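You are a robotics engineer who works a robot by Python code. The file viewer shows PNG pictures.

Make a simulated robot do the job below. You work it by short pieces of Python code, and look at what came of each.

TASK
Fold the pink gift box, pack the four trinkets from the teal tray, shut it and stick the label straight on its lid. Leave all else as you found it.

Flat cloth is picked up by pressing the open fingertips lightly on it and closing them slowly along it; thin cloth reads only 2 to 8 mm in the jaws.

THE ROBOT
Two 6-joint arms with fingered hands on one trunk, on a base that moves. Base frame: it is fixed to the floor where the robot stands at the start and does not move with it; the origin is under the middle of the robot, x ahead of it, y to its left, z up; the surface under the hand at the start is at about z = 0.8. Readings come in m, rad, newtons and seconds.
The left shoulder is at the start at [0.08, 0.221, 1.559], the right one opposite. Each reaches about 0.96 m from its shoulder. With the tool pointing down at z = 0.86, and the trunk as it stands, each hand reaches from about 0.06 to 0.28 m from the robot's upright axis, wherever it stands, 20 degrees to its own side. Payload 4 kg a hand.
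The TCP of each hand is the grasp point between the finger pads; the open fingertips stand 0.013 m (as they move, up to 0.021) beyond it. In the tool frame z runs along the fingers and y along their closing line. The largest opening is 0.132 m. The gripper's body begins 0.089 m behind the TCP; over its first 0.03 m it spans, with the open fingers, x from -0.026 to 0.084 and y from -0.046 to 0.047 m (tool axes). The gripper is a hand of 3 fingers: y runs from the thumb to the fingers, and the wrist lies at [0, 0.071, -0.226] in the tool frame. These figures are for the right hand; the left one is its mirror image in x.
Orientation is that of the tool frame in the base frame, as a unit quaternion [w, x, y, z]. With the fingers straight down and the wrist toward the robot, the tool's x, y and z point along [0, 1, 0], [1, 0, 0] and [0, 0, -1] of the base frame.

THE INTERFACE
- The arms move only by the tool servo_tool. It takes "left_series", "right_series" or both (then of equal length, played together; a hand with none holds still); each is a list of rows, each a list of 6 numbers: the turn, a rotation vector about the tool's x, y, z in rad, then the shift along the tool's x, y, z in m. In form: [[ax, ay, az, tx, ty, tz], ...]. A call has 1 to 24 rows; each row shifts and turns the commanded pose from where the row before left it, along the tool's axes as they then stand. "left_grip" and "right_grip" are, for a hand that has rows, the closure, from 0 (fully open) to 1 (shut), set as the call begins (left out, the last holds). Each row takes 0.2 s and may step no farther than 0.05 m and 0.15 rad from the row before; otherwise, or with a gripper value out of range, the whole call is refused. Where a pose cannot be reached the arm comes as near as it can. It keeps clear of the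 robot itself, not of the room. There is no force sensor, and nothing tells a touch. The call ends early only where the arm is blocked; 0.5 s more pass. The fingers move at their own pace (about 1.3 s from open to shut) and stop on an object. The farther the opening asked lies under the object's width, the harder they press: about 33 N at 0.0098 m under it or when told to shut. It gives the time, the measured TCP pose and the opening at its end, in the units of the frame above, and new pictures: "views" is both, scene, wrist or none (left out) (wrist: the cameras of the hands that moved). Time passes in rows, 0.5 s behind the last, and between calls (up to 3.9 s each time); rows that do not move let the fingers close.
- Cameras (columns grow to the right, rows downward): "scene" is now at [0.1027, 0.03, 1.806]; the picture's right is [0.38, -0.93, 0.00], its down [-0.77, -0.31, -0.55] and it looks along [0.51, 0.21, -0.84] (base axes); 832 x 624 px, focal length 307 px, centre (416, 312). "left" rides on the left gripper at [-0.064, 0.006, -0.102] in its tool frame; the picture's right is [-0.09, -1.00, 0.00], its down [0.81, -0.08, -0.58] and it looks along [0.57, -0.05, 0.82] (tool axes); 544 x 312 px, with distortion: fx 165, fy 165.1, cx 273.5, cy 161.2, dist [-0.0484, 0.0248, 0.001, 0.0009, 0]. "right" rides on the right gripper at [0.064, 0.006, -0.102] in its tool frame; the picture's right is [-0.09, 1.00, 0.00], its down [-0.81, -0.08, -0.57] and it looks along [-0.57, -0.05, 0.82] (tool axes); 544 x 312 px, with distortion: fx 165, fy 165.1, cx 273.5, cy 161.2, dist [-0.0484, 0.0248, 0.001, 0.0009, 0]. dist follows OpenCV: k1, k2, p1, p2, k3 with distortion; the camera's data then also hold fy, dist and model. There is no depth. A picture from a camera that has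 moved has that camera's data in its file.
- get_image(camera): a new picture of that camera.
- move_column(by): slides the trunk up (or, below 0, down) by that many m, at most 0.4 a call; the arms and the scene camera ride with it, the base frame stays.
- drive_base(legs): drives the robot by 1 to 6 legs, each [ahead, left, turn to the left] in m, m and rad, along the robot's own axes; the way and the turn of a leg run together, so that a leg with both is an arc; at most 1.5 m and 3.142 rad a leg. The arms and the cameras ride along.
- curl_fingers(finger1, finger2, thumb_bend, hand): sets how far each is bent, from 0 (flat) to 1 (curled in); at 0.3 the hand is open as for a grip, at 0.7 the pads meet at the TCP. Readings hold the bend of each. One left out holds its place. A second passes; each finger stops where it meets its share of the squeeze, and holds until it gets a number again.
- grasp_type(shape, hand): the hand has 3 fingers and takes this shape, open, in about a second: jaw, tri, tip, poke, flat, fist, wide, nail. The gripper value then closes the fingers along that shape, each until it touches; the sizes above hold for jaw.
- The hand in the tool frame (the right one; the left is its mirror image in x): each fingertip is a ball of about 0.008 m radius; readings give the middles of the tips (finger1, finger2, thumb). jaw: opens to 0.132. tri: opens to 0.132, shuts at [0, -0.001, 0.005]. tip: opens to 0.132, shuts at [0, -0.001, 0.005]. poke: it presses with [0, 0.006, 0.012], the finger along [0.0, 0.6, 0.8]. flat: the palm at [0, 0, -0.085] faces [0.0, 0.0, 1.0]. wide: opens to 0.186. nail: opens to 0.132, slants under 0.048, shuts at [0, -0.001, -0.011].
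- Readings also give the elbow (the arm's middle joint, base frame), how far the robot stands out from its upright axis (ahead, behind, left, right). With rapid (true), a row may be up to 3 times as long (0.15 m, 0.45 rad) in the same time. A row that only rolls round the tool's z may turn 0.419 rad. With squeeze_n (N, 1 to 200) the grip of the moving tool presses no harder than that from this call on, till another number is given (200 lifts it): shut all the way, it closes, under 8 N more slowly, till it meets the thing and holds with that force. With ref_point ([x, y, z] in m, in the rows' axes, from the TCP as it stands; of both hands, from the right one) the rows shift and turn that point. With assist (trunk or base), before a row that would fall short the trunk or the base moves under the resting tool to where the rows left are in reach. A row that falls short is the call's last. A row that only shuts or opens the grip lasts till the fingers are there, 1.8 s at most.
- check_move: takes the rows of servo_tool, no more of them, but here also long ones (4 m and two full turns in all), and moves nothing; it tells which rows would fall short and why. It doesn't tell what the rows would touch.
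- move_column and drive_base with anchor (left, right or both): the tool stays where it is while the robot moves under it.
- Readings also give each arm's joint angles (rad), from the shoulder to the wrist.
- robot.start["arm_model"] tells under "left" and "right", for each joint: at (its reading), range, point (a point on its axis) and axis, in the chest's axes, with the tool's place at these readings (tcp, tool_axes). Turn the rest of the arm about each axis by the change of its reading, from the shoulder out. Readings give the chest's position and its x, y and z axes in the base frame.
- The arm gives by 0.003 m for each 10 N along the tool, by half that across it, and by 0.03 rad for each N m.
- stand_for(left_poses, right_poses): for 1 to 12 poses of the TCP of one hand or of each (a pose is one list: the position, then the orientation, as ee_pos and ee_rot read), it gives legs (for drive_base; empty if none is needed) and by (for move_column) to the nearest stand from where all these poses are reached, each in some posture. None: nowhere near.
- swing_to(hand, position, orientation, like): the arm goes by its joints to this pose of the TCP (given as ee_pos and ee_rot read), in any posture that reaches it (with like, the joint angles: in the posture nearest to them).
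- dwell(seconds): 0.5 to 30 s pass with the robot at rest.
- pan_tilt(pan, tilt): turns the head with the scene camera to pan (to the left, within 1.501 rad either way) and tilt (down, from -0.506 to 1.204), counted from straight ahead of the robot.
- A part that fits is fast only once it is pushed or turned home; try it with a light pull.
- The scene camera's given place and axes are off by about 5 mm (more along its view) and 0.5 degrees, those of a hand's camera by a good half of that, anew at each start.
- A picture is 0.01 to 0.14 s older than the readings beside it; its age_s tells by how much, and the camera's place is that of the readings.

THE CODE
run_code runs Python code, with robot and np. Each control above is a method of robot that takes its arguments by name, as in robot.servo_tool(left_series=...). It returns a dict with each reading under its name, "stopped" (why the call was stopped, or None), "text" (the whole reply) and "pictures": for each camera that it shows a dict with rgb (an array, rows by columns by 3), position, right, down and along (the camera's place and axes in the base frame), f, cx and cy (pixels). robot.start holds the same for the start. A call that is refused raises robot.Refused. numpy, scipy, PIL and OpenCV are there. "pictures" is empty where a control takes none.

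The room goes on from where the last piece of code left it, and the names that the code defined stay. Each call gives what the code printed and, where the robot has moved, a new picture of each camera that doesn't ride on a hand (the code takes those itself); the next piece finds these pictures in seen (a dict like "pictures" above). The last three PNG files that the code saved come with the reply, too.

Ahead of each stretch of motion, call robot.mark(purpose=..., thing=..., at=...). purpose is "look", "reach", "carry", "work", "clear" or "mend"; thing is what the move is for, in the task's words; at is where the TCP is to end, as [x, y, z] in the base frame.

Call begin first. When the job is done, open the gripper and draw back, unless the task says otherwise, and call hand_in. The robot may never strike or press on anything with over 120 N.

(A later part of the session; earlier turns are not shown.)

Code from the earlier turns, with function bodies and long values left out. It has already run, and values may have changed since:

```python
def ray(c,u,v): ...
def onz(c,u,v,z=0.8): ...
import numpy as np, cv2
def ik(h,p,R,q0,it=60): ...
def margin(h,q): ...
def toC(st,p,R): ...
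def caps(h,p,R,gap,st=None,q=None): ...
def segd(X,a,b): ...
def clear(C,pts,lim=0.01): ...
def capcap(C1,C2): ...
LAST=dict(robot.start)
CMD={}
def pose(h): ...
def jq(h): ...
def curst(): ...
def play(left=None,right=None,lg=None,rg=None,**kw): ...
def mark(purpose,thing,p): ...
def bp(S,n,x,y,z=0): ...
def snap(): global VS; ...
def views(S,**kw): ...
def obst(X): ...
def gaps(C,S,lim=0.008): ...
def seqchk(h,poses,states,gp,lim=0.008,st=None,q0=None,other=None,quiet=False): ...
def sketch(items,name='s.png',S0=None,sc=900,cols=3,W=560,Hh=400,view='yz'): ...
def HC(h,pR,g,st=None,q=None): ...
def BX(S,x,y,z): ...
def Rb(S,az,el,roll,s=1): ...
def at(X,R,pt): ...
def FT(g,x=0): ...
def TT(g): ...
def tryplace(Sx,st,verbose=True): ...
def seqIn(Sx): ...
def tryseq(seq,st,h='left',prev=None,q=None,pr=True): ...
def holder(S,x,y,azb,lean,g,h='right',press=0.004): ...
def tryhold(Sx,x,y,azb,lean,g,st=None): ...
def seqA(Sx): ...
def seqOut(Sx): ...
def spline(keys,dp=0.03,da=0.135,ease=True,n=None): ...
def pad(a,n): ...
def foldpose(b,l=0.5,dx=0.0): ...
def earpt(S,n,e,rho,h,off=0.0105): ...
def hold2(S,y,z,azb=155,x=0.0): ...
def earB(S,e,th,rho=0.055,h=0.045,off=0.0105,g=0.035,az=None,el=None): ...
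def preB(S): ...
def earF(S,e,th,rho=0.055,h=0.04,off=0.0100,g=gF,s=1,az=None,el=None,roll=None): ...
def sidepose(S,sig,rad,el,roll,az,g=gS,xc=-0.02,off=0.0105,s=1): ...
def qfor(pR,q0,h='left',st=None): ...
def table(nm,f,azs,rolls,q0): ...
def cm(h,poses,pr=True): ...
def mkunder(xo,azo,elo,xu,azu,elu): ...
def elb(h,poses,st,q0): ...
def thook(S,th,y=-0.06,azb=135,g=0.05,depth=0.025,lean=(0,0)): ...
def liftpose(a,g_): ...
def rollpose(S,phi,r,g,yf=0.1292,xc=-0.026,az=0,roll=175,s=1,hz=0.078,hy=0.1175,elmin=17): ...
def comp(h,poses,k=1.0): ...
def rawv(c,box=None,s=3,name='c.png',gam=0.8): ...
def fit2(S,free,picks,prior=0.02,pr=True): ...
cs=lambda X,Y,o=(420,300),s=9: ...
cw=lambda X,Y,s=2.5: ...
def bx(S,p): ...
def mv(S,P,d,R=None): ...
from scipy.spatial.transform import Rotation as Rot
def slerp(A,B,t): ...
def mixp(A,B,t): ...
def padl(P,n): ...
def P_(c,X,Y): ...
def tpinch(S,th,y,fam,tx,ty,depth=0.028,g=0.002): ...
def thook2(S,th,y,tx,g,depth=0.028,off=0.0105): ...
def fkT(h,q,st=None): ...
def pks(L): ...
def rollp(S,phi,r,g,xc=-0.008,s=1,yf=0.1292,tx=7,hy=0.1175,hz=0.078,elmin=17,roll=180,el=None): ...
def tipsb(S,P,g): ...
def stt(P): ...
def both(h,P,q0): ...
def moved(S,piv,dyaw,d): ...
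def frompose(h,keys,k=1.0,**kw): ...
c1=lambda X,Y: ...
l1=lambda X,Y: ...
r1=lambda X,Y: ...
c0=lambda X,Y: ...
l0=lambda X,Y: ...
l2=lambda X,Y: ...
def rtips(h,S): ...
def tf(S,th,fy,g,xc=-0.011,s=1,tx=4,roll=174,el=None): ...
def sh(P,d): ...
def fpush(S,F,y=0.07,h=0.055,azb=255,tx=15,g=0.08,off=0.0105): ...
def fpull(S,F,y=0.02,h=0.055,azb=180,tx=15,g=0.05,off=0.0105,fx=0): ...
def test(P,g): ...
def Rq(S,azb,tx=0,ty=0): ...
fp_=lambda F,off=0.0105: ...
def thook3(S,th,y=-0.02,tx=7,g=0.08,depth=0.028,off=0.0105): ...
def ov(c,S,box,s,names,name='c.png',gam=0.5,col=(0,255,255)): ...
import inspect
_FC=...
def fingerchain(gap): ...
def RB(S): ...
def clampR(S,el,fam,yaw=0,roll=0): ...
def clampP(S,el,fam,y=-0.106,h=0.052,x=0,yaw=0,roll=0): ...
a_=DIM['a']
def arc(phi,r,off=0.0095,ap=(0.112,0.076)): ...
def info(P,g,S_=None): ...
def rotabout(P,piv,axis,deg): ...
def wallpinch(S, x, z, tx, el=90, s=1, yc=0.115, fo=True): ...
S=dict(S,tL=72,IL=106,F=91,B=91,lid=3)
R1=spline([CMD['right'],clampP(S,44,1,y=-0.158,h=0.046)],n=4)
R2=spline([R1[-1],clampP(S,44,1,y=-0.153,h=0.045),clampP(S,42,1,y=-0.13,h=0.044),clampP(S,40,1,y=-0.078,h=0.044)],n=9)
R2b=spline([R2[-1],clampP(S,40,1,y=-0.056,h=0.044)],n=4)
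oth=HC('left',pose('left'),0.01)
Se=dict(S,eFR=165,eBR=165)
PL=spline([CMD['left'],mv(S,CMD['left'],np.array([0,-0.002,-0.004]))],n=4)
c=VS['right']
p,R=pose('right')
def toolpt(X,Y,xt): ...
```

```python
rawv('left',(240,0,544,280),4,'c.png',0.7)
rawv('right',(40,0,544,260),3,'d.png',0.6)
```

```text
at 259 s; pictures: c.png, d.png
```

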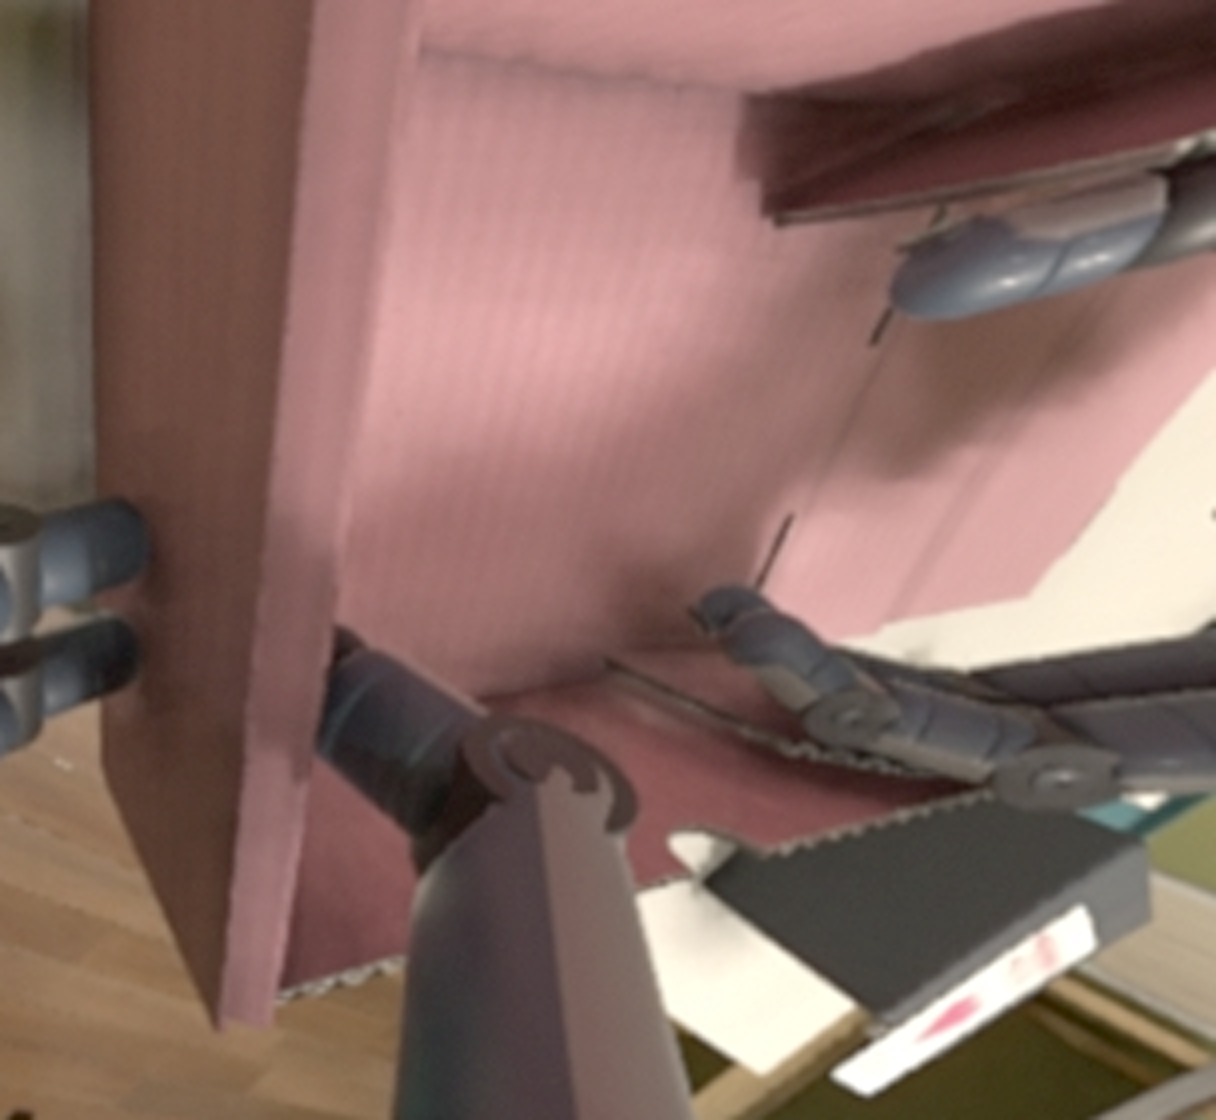

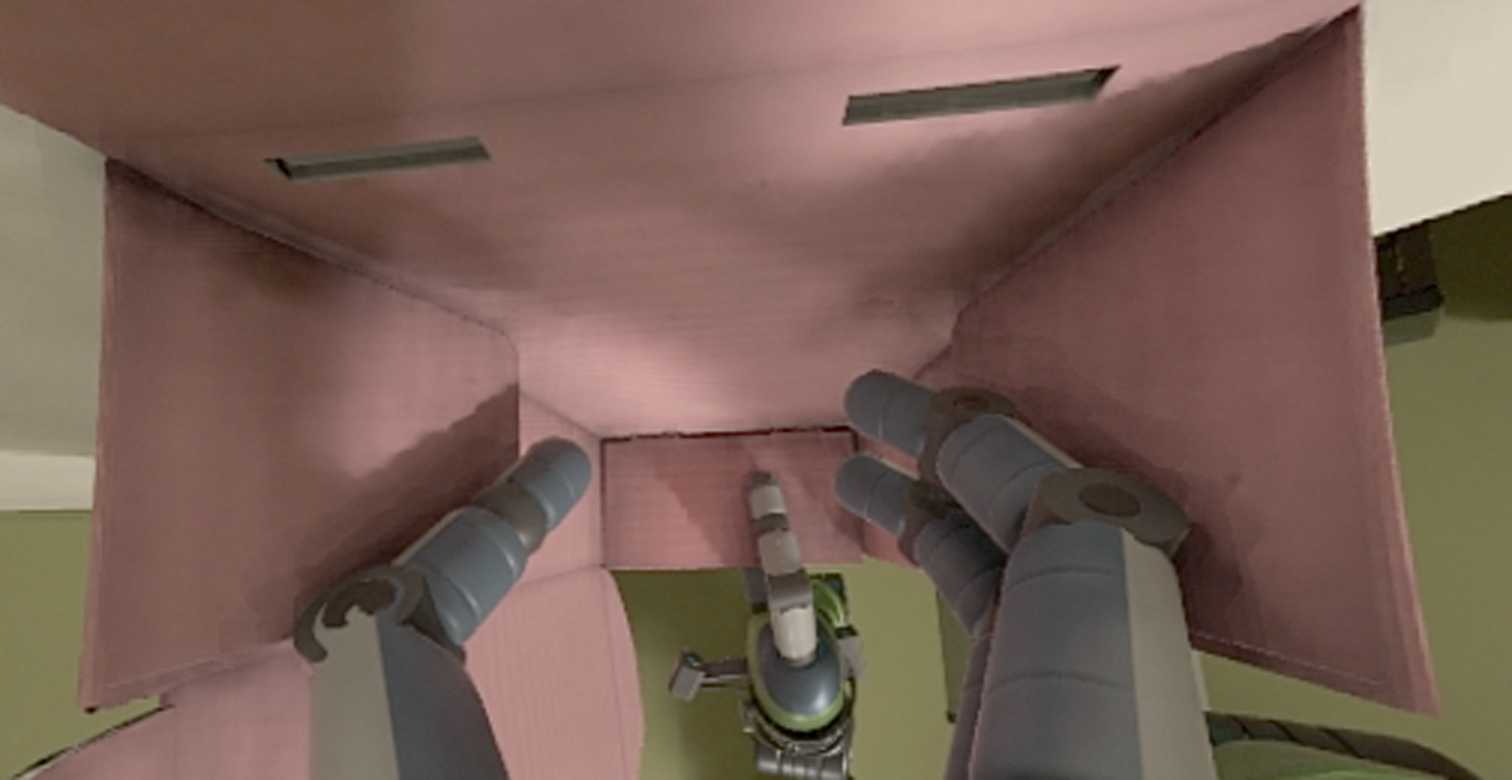

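```python
Lc=lambda X,Y:(240+X/4,Y/4)
Rc=lambda X,Y:(40+X/3,Y/3)
eFt=('e',(-0.1527,-0.1151),(-0.1527,0.1151)); eBb=('e',(a_,-0.1151),(a_,0.1151)); eFb=('e',(-a_,-0.1151),(-a_,0.1151)); eBt=('e',(0.1522,-0.1151),(0.1522,0.1151))
pk=[('left','F',eFt,*Lc(285,995)),('left','F',eFt,*Lc(950,805)),('left','B',eBb,*Lc(425,50)),('left','B',eBb,*Lc(730,95)),('left','F',eFb,*Lc(490,696)),('left','F',eFb,*Lc(595,670)),
('left','SL',(-0.0752,0.1187,-0.0024),*Lc(104,770)),('left','SL',('e',(-0.0752,0.1187),(0.0752,0.1187)),*Lc(97,150)),
('left','tL',(-0.0722,0.1937,-0.002),*Lc(221,1028)),('left','tL',(-0.0722,0.2007,-0.002),*Lc(270,1025)),
('left','base',('e',(-0.07,-0.1187),(0.07,-0.1187)),*Lc(850,420)),('left','IR',(-0.0722,-0.2747),*Lc(1028,595)),
('right','F',(-a_,-0.1151,-0.0024),*Rc(1360,8)),('right','F',(-0.1527,-0.1151,-0.0024),*Rc(1438,712)),('right','B',(a_,-0.1151,-0.0024),*Rc(107,160)),('right','B',(0.1522,-0.1151,-0.0024),*Rc(83,708)),
('right','base',(0.075,0.109),*Rc(602,438)),('right','base',(-0.075,0.109),*Rc(856,425)),
('right','base',('e',(-0.07,-0.1187),(0.07,-0.1187)),*Rc(430,107)),('right','base',('e',(-0.07,-0.1187),(0.07,-0.1187)),*Rc(1000,38)),
('right','tL',(0.0722,0.2007,-0.002),*Rc(610,568)),('right','tL',(-0.0722,0.2007,-0.002),*Rc(862,562)),('right','B',eBt,*Rc(520,584))]
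S11=fit2(dict(S,eFR=165,eBR=165),['u','v','yaw','F','B','SL','tL'],pk)
S12=fit2(dict(S,eFR=165,eBR=165),['u','v','z','pitch','roll','yaw','F','B','SL','tL'],pk)
for s_ in (S11,S12): print(rtips('left',s_), bx(S,bp(s_,'tL',0,0.1972,-0.0024)))
```

```text
{'u': 0.6584, 'v': 0.2697, 'yaw': 40.1421, 'F': 91.3576, 'B': 86.9618, 'SL': 96.5126, 'tL': 40.2765} res [ -5.6  -6.9   1.5   0.4  -3.2  -1.4  -9.5  -4.3   9.5  -2.3 -10.7  -4.9  -5.8  10.6 -17.   -0.7  -6.4 -17.5   1.4 -28.7   6.6   0.7   0.1  -7.8  -0.6  -1.3   0.1  -4.8  -3.1 -10.8   0.5   1.    1.7  -2.8   1.2]
{'u': 0.6605, 'v': 0.2685, 'z': 0.8077, 'pitch': 2.4438, 'roll': -0.2448, 'yaw': 40.5367, 'F': 91.6956, 'B': 92.2926, 'SL': 92.5494, 'tL': 66.103} res [ 1.7 -1.6  0.1 -1.9  0.2  1.6 -5.4 -0.6  6.4  0.1 -2.2 -1.2 -0.7  4.9 -6.6 -0.4  1.9 -1.5 -0.4  3.7 -2.6  2.3 -0.2 -1.2 -0.8 -0.9  0.9 -0.8  1.4  1.  -1.1  0.8 -0.2  0.8 -0.6]
[array([-0.0041,  0.1215,  0.0346]), array([-0.0284,  0.1228,  0.0315]), array([-0.0166,  0.0995,  0.0404])] [-0.006   0.1091  0.0787]
[array([-0.0041,  0.1237,  0.0299]), array([-0.0283,  0.1252,  0.0268]), array([-0.0168,  0.1019,  0.0357])] [-0.0027  0.111   0.0826]
at 259 s; pictures: none, as the robot has not moved
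```

```python
_FC[:,1,0]+=np.array([0.005,0.004,0.003,0.002,0.002,0.001])
S=dict(S12,z=0.803,pitch=0,roll=0,u=0.6595,v=0.269,yaw=40.4,SL=91,tL=72,IL=107,F=91,B=91,eFR=89,eBR=89)
print(rtips('left',S))
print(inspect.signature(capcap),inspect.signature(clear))
def hR(S,azr,el,roll):
    # rear of the hand points to azimuth azr (deg, box frame, 0=+x back, 90=+y left), el above horizontal; roll 0: fingers up
    a,e=np.radians(azr),np.radians(el)
    z=-np.array([np.cos(a)*np.cos(e),np.sin(a)*np.cos(e),np.sin(e)])
    y=np.array([-np.cos(a)*np.sin(e),-np.sin(a)*np.sin(e),np.cos(e)])
    R=np.stack([np.cross(y,z),y,z],1)@Rot.from_euler('z',roll,degrees=True).as_matrix()
    return RB(S)@R
TIP0=np.array([[0.012,0.008,0.005],[-0.012,0.008,0.005],[0,-0.009,0.004]])
def lowtip(X,R,T=TIP0):
    W=T@R.T; i=np.argmin(W[:,2]); return (X-W[i],R),i,np.sort(W[:,2])[1]-W[i,2]
oth=HC('left',pose('left'),0.008)
def mind(C1,C2):
    best=(9,)
    for a in C1:
        for b in C2:
            d=segd(np.array(a[1]),np.array(a[2]),np.array(b[1]),np.array(b[2]))-a[3]-b[3]
            if d<best[0]: best=(d,a[0],b[0])
    return best
st=curst(); q0=jq('right'); out=[]
print(ik('right',*toC(st,*pose('right')),q0))
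print(oth[0])
```

```text
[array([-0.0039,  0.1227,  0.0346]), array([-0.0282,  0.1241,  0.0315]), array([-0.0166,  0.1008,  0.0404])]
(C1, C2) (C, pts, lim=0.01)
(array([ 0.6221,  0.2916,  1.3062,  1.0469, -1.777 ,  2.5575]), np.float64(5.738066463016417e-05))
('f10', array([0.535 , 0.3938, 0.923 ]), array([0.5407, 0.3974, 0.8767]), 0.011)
at 259 s; pictures: none, as the robot has not moved
```

```python
out=[]
for x in (-0.052,-0.045,0.022,0.032):
  for azr in (-90,-110,-130,-150,-170):
    for el in (30,42,55):
      for roll in (0,45,90,-45,-90):
        R=hR(S,azr,el,roll); P,i,dz=lowtip(BX(S,x,0.1125,0.086),R)
        q,e=ik('right',*toC(st,*P),q0)
        if e>1e-3: continue
        m=np.min(margin('right',q))
        if m<0.08: continue
        C=caps('right',*P,0.0,st,q)
        d=mind(C,oth)
        gb=[(v,k) for k,v in gaps(C,S,0.03).items() if not(k[0] in('f12','f22','th2') and k[1] in('tL','IL','SL','eFL','eBL'))]
        gb=min(gb) if gb else (0.03,'')
        out.append((min(d[0],gb[0]+0.005),x,azr,el,roll,i,round(dz,4),round(d[0],3),d[1:],round(gb[0],3),gb[1],np.round(q,2)))
out.sort(key=lambda t:-t[0])
for o in out[:25]: print(*o)
print(hR(S,-90,40,90)-clampR(S,40,1),hR(S,-90,40,-90)-clampR(S,40,1))
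```

```text
Traceback (most recent call last):
  File "code205", line 12, in <module>
    d=mind(C,oth)
  File "code204", line 20, in mind
    d=segd(np.array(a[1]),np.array(a[2]),np.array(b[1]),np.array(b[2]))-a[3]-b[3]
      ~~~~^^^^^^^^^^^^^^^^^^^^^^^^^^^^^^^^^^^^^^^^^^^^^^^^^^^^^^^^^^^^^
TypeError: segd() takes 3 positional arguments but 4 were given
at 259 s; pictures: none, as the robot has not moved
```

```python
print(capcap(caps('right',*pose('right'),0.05,st,q0),oth))
out=[]
for x in (-0.052,-0.045,0.022,0.032):
  for azr in (-90,-110,-130,-150,-170):
    for el in (30,42,55):
      for roll in (0,45,90,-45,-90):
        R=hR(S,azr,el,roll); P,i,dz=lowtip(BX(S,x,0.1125,0.086),R)
        q,e=ik('right',*toC(st,*P),q0)
        if e>1e-3: continue
        m=np.min(margin('right',q))
        if m<0.08: continue
        C=caps('right',*P,0.0,st,q)
        d=capcap(C,oth)
        gb=[(v,k) for k,v in gaps(C,S,0.03).items() if not(k[0] in('f12','f22','th2') and k[1] in('tL','IL','SL','eFL','eBL'))]
        gb=min(gb) if gb else (0.03,'')
        out.append((round(min(d[0],gb[0]+0.005),3),x,azr,el,roll,i,round(dz,4),round(d[0],3),d[1:],round(gb[0],3),gb[1],np.round(q,2)))
out.sort(key=lambda t:-t[0])
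for o in out[:25]: print(*o)
print(np.abs(hR(S,-90,40,90)-clampR(S,40,1)).max(),np.abs(hR(S,-90,40,-90)-clampR(S,40,1)).max())
```

```text
(np.float64(0.109), 'elbow', 'body')
-0.005 -0.045 -90 55 -90 0 0.0077 -0.005 ('th1', 'th0') 0.018 ('f11', 'tL') [ 0.37 -0.21  2.16  0.89 -1.71  2.77]
-0.005 0.022 -90 30 -90 0 0.0109 0.008 ('f11', 'th0') -0.01 ('th0', 'lid') [ 0.37  0.02  1.72  1.19 -1.69  2.92]
-0.005 0.022 -90 42 -90 0 0.0096 0.008 ('f11', 'th0') -0.01 ('th0', 'lid') [ 0.31 -0.03  1.88  1.03 -1.66  2.89]
-0.006 0.022 -90 55 -90 0 0.0077 0.001 ('f20', 'palm') -0.011 ('th0', 'lid') [ 0.22 -0.08  2.04  0.84 -1.61  2.87]
-0.007 -0.045 -90 42 -90 0 0.0096 -0.007 ('th2', 'th0') 0.017 ('f11', 'tL') [ 0.46 -0.15  2.    1.06 -1.78  2.82]
-0.009 -0.045 -90 30 -90 0 0.0109 -0.009 ('th2', 'th0') 0.016 ('f11', 'IL') [ 0.51 -0.09  1.84  1.2  -1.83  2.87]
-0.011 -0.052 -90 55 -90 0 0.0077 -0.011 ('th1', 'th0') 0.017 ('f12', 'F') [ 0.39 -0.23  2.17  0.9  -1.72  2.76]
-0.012 0.032 -90 30 -90 0 0.0109 0.017 ('f11', 'th0') -0.017 ('palm', 'lid') [ 0.35  0.03  1.7   1.19 -1.68  2.92]
-0.013 -0.052 -90 42 -90 0 0.0096 -0.013 ('th1', 'th0') 0.016 ('f12', 'F') [ 0.48 -0.16  2.01  1.07 -1.8   2.82]
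-0.013 0.032 -90 42 -90 0 0.0096 0.017 ('f11', 'th0') -0.018 ('palm', 'lid') [ 0.29 -0.01  1.86  1.03 -1.64  2.9 ]
-0.014 -0.052 -90 30 -90 0 0.0109 -0.014 ('th2', 'th0') 0.013 ('cam', 'F') [ 0.53 -0.1   1.85  1.21 -1.84  2.87]
-0.014 0.022 -170 30 45 2 0.0026 -0.014 ('cam', 'body') 0.0 ('th1', 'tL') [ 0.36 -0.36  2.18  0.7  -1.91 -0.26]
-0.014 0.032 -90 55 -90 0 0.0077 0.007 ('f20', 'palm') -0.019 ('palm', 'lid') [ 0.21 -0.06  2.01  0.84 -1.59  2.88]
-0.017 0.032 -170 30 45 2 0.0026 -0.017 ('cam', 'body') 0.0 ('th1', 'tL') [ 0.33 -0.34  2.17  0.71 -1.9  -0.23]
-0.023 0.022 -170 30 90 1 0.0109 -0.023 ('th0', 'palm') 0.016 ('f21', 'IL') [ 0.45 -0.39  2.09  1.2  -1.89  0.37]
-0.027 0.032 -170 30 90 1 0.0109 -0.027 ('th0', 'palm') 0.016 ('f21', 'IL') [ 0.42 -0.37  2.08  1.2  -1.86  0.38]
-0.036 0.032 -170 42 90 1 0.0096 -0.036 ('th0', 'body') 0.018 ('f12', 'dL') [ 0.32 -0.32  2.15  1.08 -1.9   0.64]
-0.037 0.022 -170 42 90 1 0.0096 -0.037 ('th0', 'palm') 0.018 ('f21', 'tL') [ 0.35 -0.34  2.16  1.08 -1.92  0.62]
1.532088886237956 2.220446049250313e-16
at 259 s; pictures: none, as the robot has not moved
```

```python
def straddle(S,xc,y,z,el,g):
    A=np.array([0.012,g/2+0.008,0.005]); B=np.array([0,-g/2-0.009,0.004])
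    ang=np.degrees(np.arctan2(A[0]-B[0],A[1]-B[1]))
    R=clampR(S,el,1,roll=ang)
    return (BX(S,xc,y,z)-R@((A+B)/2),R),A,B
for el in (28,36,45):
  for g,xc in ((0.07,-0.012),(0.08,-0.012),(0.09,-0.008)):
    P,A,B=straddle(S,xc,0.1125,0.086,el,g)
    q,e=ik('right',*toC(st,*P),q0); C=caps('right',*P,g,st,q)
    print(el,g,np.round(bx(S,P[0]+P[1]@A),3),np.round(bx(S,P[0]+P[1]@B),3),'e',round(e,4),np.round(q,2),capcap(C,oth),[(k,round(v*1000)) for k,v in gaps(C,S,0.012).items() if k[1] not in('tL','IL','SL','eFL','eBL')])
```

```text
28 0.07 [-0.056  0.113  0.086] [0.032 0.112 0.086] e 0.0 [ 0.45 -0.05  1.78  1.14 -1.76  3.  ] (np.float64(0.011), 'f22', 'th0') []
28 0.08 [-0.061  0.113  0.086] [0.037 0.112 0.086] e 0.0 [ 0.46 -0.05  1.78  1.14 -1.76  2.98] (np.float64(0.015), 'f22', 'palm') [(('f12', 'F'), 10)]
28 0.09 [-0.062  0.113  0.086] [0.046 0.112 0.086] e 0.0 [ 0.45 -0.04  1.77  1.15 -1.76  2.98] (np.float64(0.016), 'f22', 'palm') [(('f12', 'F'), 9), (('th0', 'lid'), 10), (('th1', 'lid'), 12)]
36 0.07 [-0.056  0.113  0.086] [0.032 0.112 0.086] e 0.0001 [ 0.42 -0.08  1.89  1.04 -1.73  2.97] (np.float64(0.012), 'f21', 'palm') []
36 0.08 [-0.061  0.113  0.086] [0.037 0.112 0.086] e 0.0001 [ 0.42 -0.08  1.89  1.05 -1.74  2.96] (np.float64(0.015), 'f21', 'palm') [(('f12', 'F'), 10)]
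36 0.09 [-0.062  0.113  0.086] [0.046 0.112 0.086] e 0.0001 [ 0.42 -0.08  1.88  1.05 -1.73  2.96] (np.float64(0.016), 'f21', 'palm') [(('f12', 'F'), 9), (('th0', 'lid'), 10), (('th1', 'lid'), 11)]
45 0.07 [-0.056  0.113  0.086] [0.032 0.112 0.086] e 0.0 [ 0.37 -0.12  2.01  0.93 -1.69  2.95] (np.float64(0.01), 'f21', 'palm') []
45 0.08 [-0.061  0.113  0.086] [0.037 0.112 0.086] e 0.0 [ 0.38 -0.12  2.01  0.93 -1.7   2.93] (np.float64(0.013), 'f21', 'palm') [(('f12', 'F'), 10)]
45 0.09 [-0.062  0.113  0.086] [0.046 0.112 0.086] e 0.0 [ 0.37 -0.11  2.    0.94 -1.69  2.93] (np.float64(0.013), 'f21', 'palm') [(('f12', 'F'), 9), (('th0', 'lid'), 9), (('th1', 'lid'), 11)]
at 259 s; pictures: none, as the robot has not moved
```

```python
Pa,A,B=straddle(S,-0.012,0.1115,0.101,38,0.08)
keys=[CMD['right'],clampP(S,40,1,y=-0.048,h=0.085,x=0.0),clampP(S,40,1,y=0.0,h=0.115,x=-0.004,roll=2),clampP(S,39,1,y=0.07,h=0.118,x=-0.01,roll=5),Pa]
PR=spline(keys,dp=0.028)
seqchk('right',PR,[S]*len(PR),[0.06]*2+[0.08]*(len(PR)-2),lim=0.008,other=oth)
cm('right',PR)
PL=padl(spline([CMD['left'],sh(CMD['left'],np.array([0,0,-0.004]))],n=3),len(PR))
mark('reach','pink gift box',PR[-1][0])
play(left=PL,right=PR,rg=1-0.08/0.186)
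print(LAST['right_finger_gap'],rtips('right',S)); print(rtips('left',S))
snap(); views(S)
```

```text
right 9 rows; ikerr 0.0000 margin [1.25 1.07 0.61 1.78 0.13 0.01] max step 0.11 other (np.float64(0.005), 'f22', 'palm', 8) q end [ 0.42 -0.08  1.95  1.03 -1.75  2.99]
    ('th0', 'lid') rows 1-4 min 3.5 mm at 2
    ('th1', 'lid') rows 2-3 min 5.0 mm at 2
   CM: every row is in reach
left p [0.5695 0.3506 0.8381] err mm [-2.9  1.8  1.3] deg [ 0.3  0.2 -0.1] gap 0.0132 q [-0.94 -0.07  1.87  0.13 -0.8   2.82]
right p [0.577  0.3459 0.9127] err mm [-1.1 -0.5  1.2] deg [-0.2  0.   0. ] gap 0.0792 q [ 0.42 -0.09  1.96  1.03 -1.76  2.99]
0.0792 [array([-0.0622,  0.1125,  0.1022]), array([-0.0588,  0.1269,  0.1203]), array([0.036 , 0.1113, 0.1023])]
[array([-0.0028,  0.1223,  0.0337]), array([-0.0271,  0.1228,  0.0296]), array([-0.016 ,  0.1018,  0.0385])]
at 261 s; pictures: scene, a.png, b.png
```

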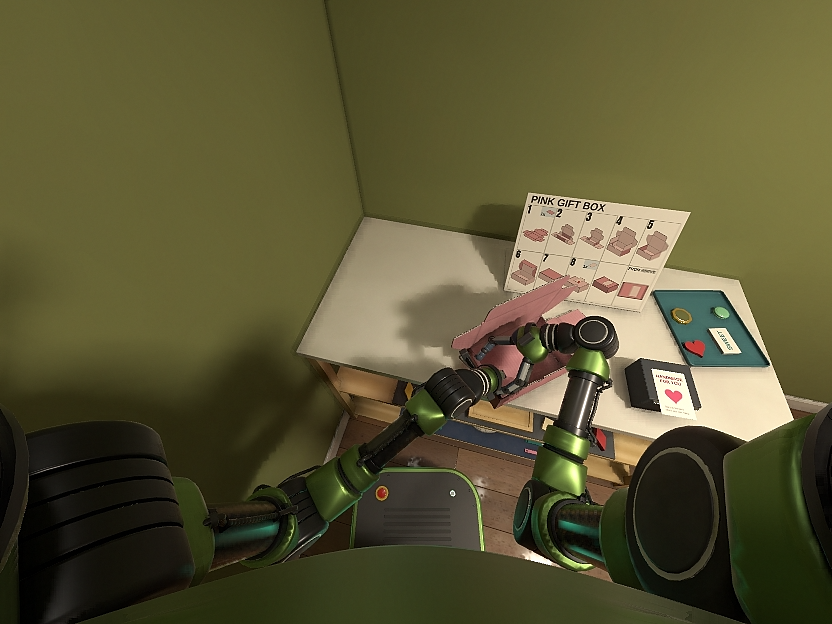

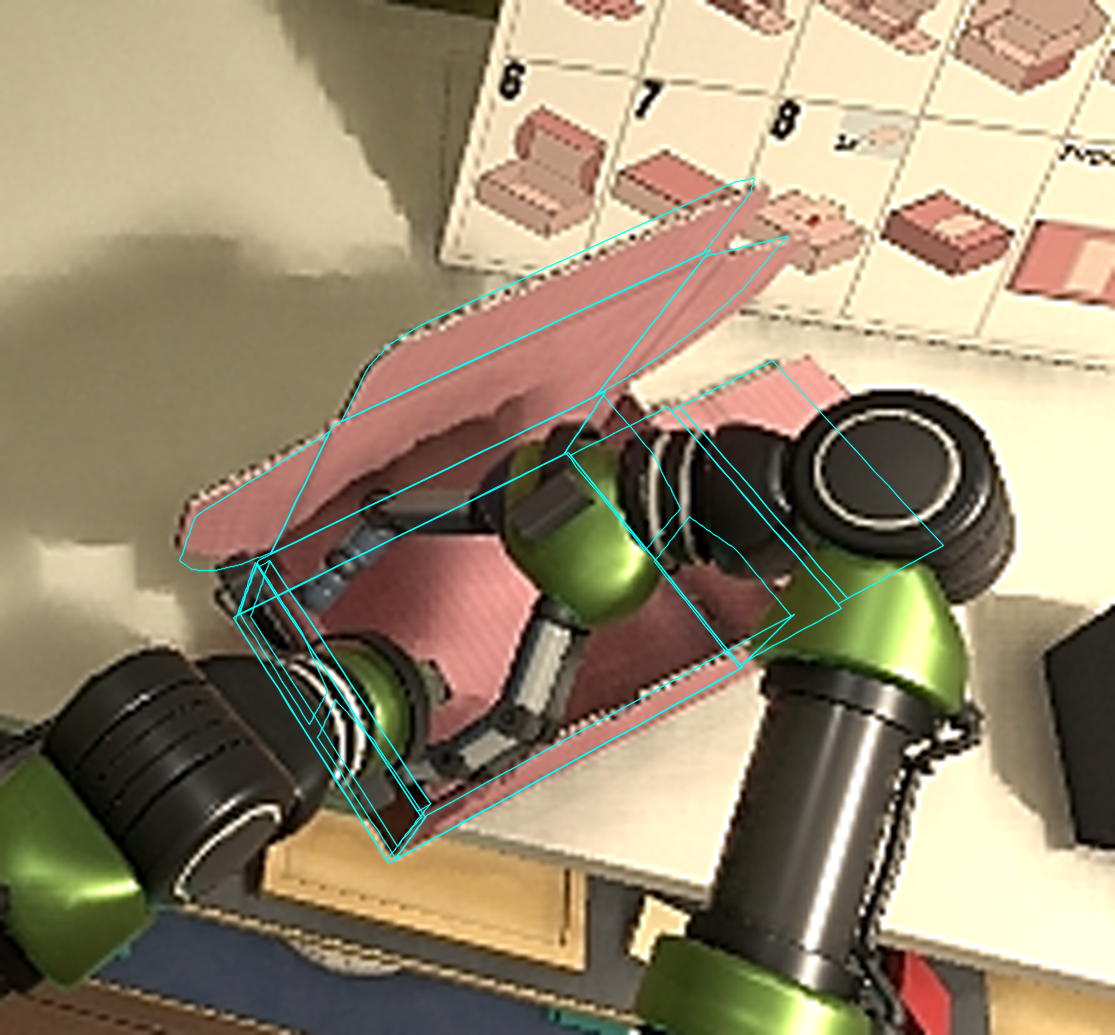

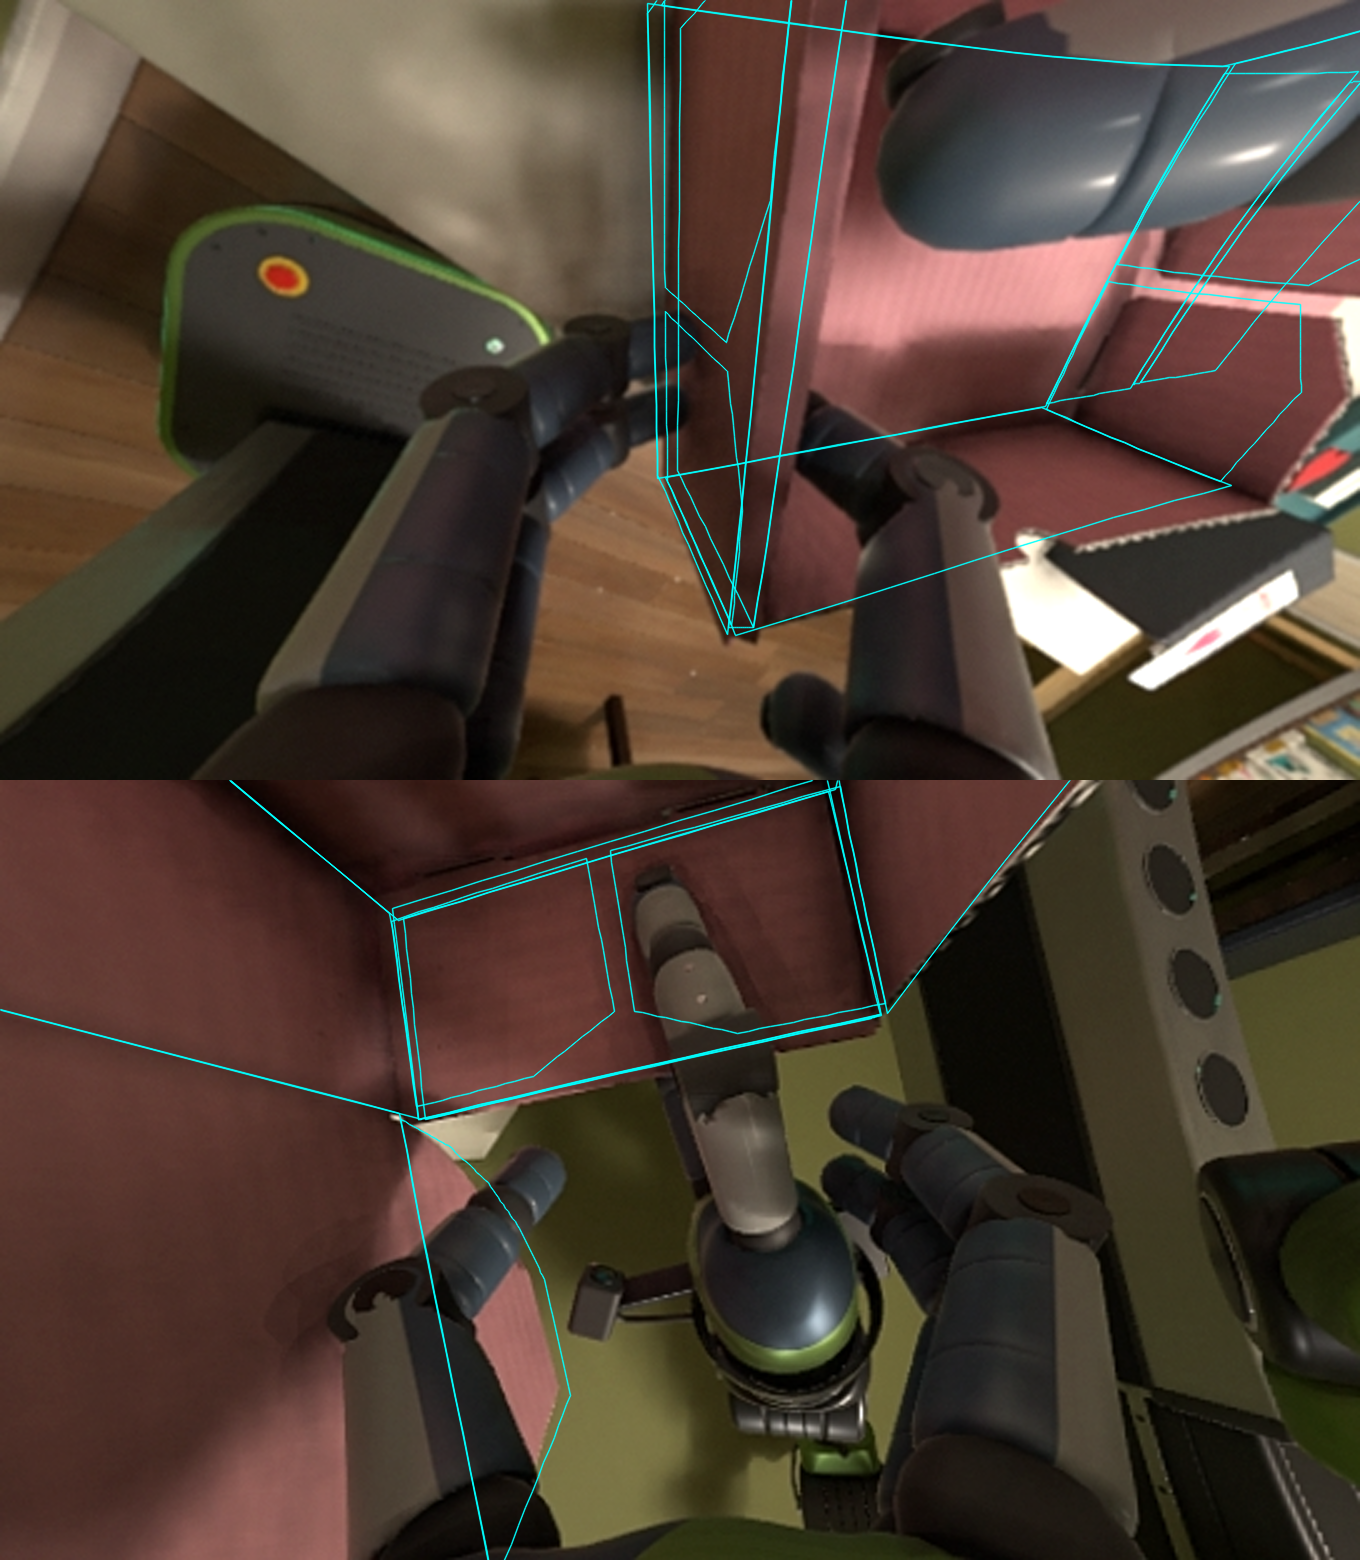

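```python
rawv('right',(140,0,380,150),6,'d.png',0.5)
rawv('left',(240,0,544,280),4,'c.png',0.7)
```

```text
at 261 s; pictures: d.png, c.png
```

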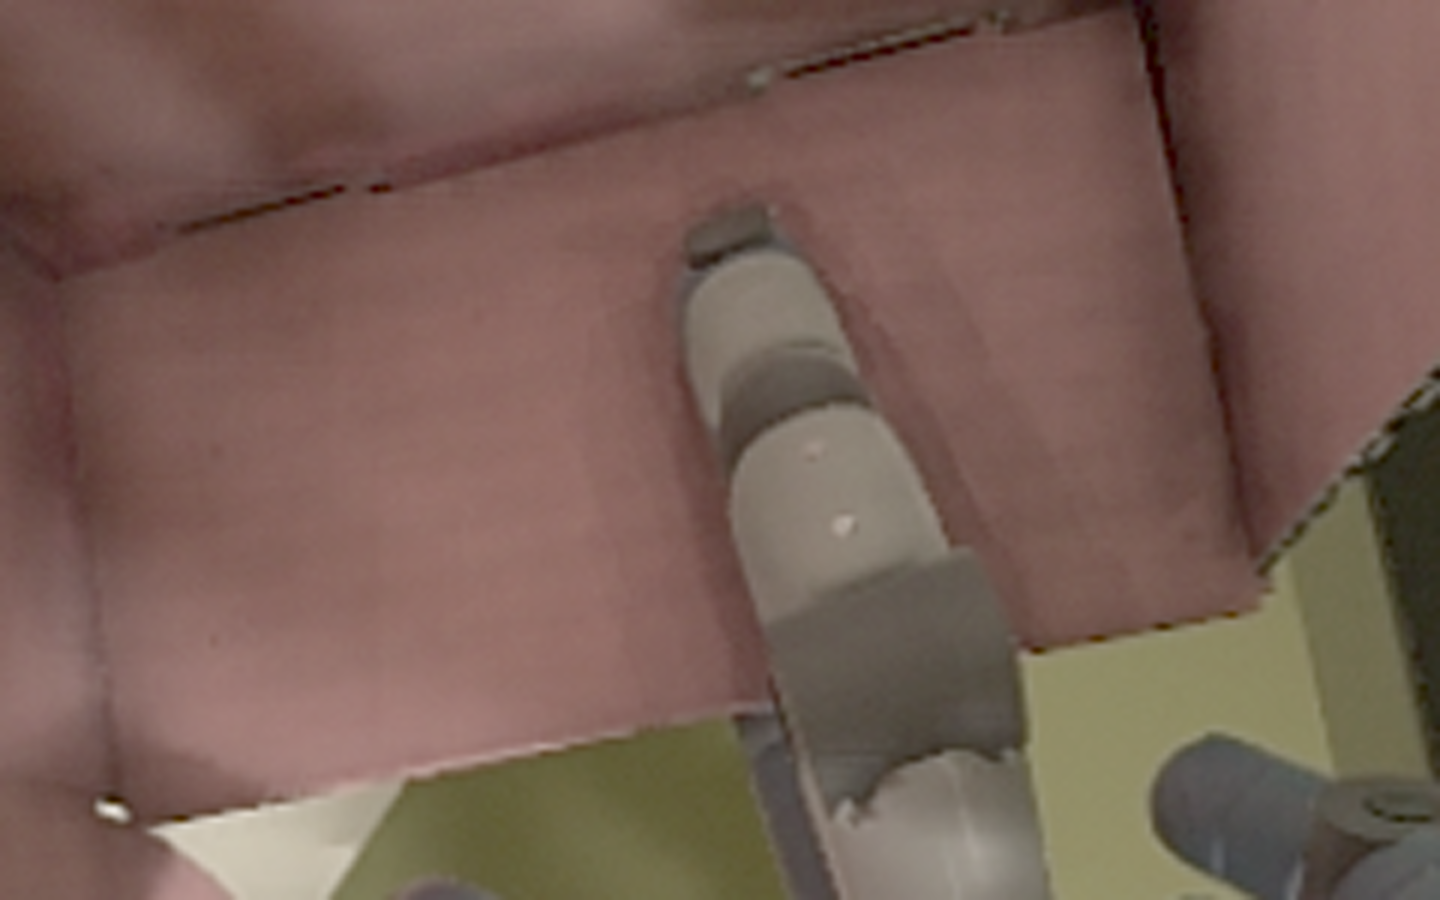

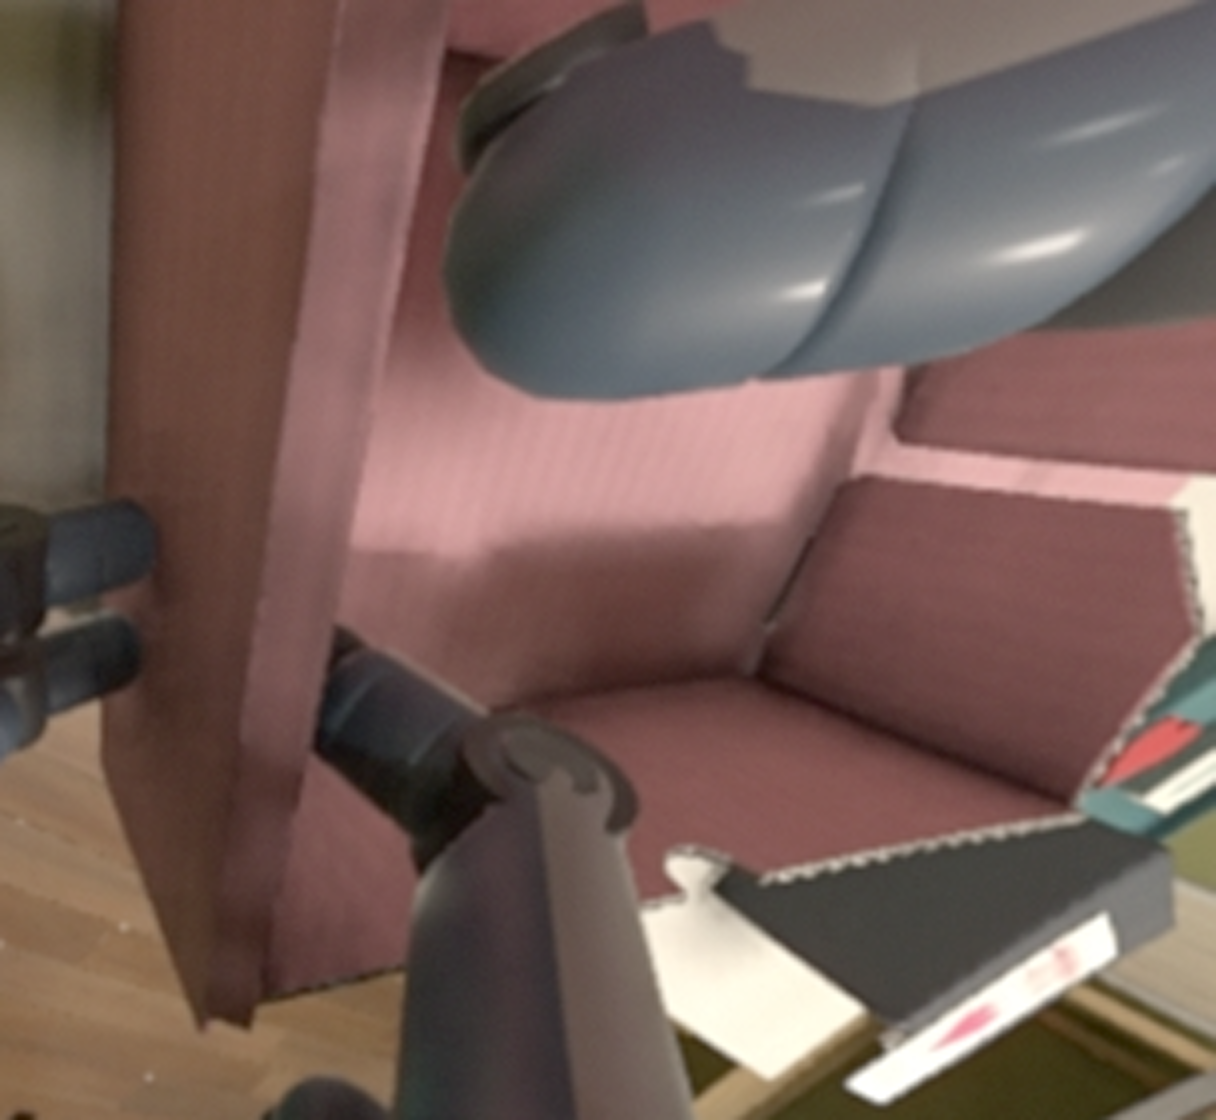

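```python
Rc2=lambda X,Y:(140+X/6,Y/6)
def rayo(c,uv):
    r=ray(c,*uv)
    return r if isinstance(r,tuple) else (np.array(c['position']),r)
def plane(c,a,b):
    o,d1=rayo(c,a); _,d2=rayo(c,b); n=np.cross(d1,d2); n/=np.linalg.norm(n); return n,n@o
def hit(c,uv,pl):
    o,d=rayo(c,uv); return o+d*(pl[1]-pl[0]@o)/(pl[0]@d)
plR=plane(VS['right'],Rc2(170,825),Rc2(1250,606))
for uv in [(447,10),(352,540),(250,1028)]: print('inner',bx(S,hit(VS['left'],Lc(*uv),plR)))
zt=np.mean([bx(S,hit(VS['left'],Lc(*uv),plR))[2] for uv in [(447,10),(352,540)]])
for uv in [(333,10),(265,540),(202,1028)]: print('outer',bx(S,onz(VS['left'],*Lc(*uv),0.803+zt)))
```

```text
inner [0.0551 0.1078 0.0804]
inner [0.0121 0.1086 0.081 ]
inner [-0.0719  0.1119  0.0816]
outer [0.054  0.118  0.0807]
outer [0.0129 0.1189 0.0807]
outer [-0.0692  0.1203  0.0807]
at 261 s; pictures: none, as the robot has not moved
```

```python
Pp,A,B=straddle(S,-0.011,0.1130,0.073,38,0.08)
PR=padl(spline([CMD['right'],Pp],n=6),7)
cm('right',PR)
PL=padl([CMD['left']]*3+spline([CMD['left'],sh(CMD['left'],np.array([0,0,-0.002]))],n=3),7)
mark('work','pink gift box',PR[-1][0])
play(left=PL,right=PR,squeeze_n=12)
print(LAST['right_finger_gap'],rtips('right',S)); print(rtips('left',S))
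def extra(): print([l for l in LAST['text'].split('\n') if not any(l.startswith(k) for k in ['left','right','chest','head','trunk','robot','stands'])],LAST['stopped'])
extra()
snap(); rawv('right',(130,0,400,200),5,'d.png',0.5)
rawv('left',(240,0,544,280),4,'c.png',0.7)
```

```text
CM: every row is in reach
left p [0.5695 0.3493 0.8352] err mm [-3.   0.4  0.4] deg [ 0.  -0.1 -0.1] gap 0.0118 q [-0.93 -0.07  1.86  0.13 -0.79  2.82]
right p [0.5782 0.349  0.8914] err mm [0.2 0.8 7.9] deg [ 0.1 -0.  -0.2] gap 0.0785 q [ 0.42 -0.1   1.9   1.03 -1.72  2.94]
0.0785 [array([-0.0612,  0.1143,  0.0807]), array([-0.0559,  0.1287,  0.0989]), array([0.0371, 0.1131, 0.0812])]
[array([-0.0041,  0.1204,  0.0306]), array([-0.028 ,  0.1218,  0.0267]), array([-0.0182,  0.0991,  0.0355])]
['t: 262.9'] None
at 263 s; pictures: scene, d.png, c.png
```

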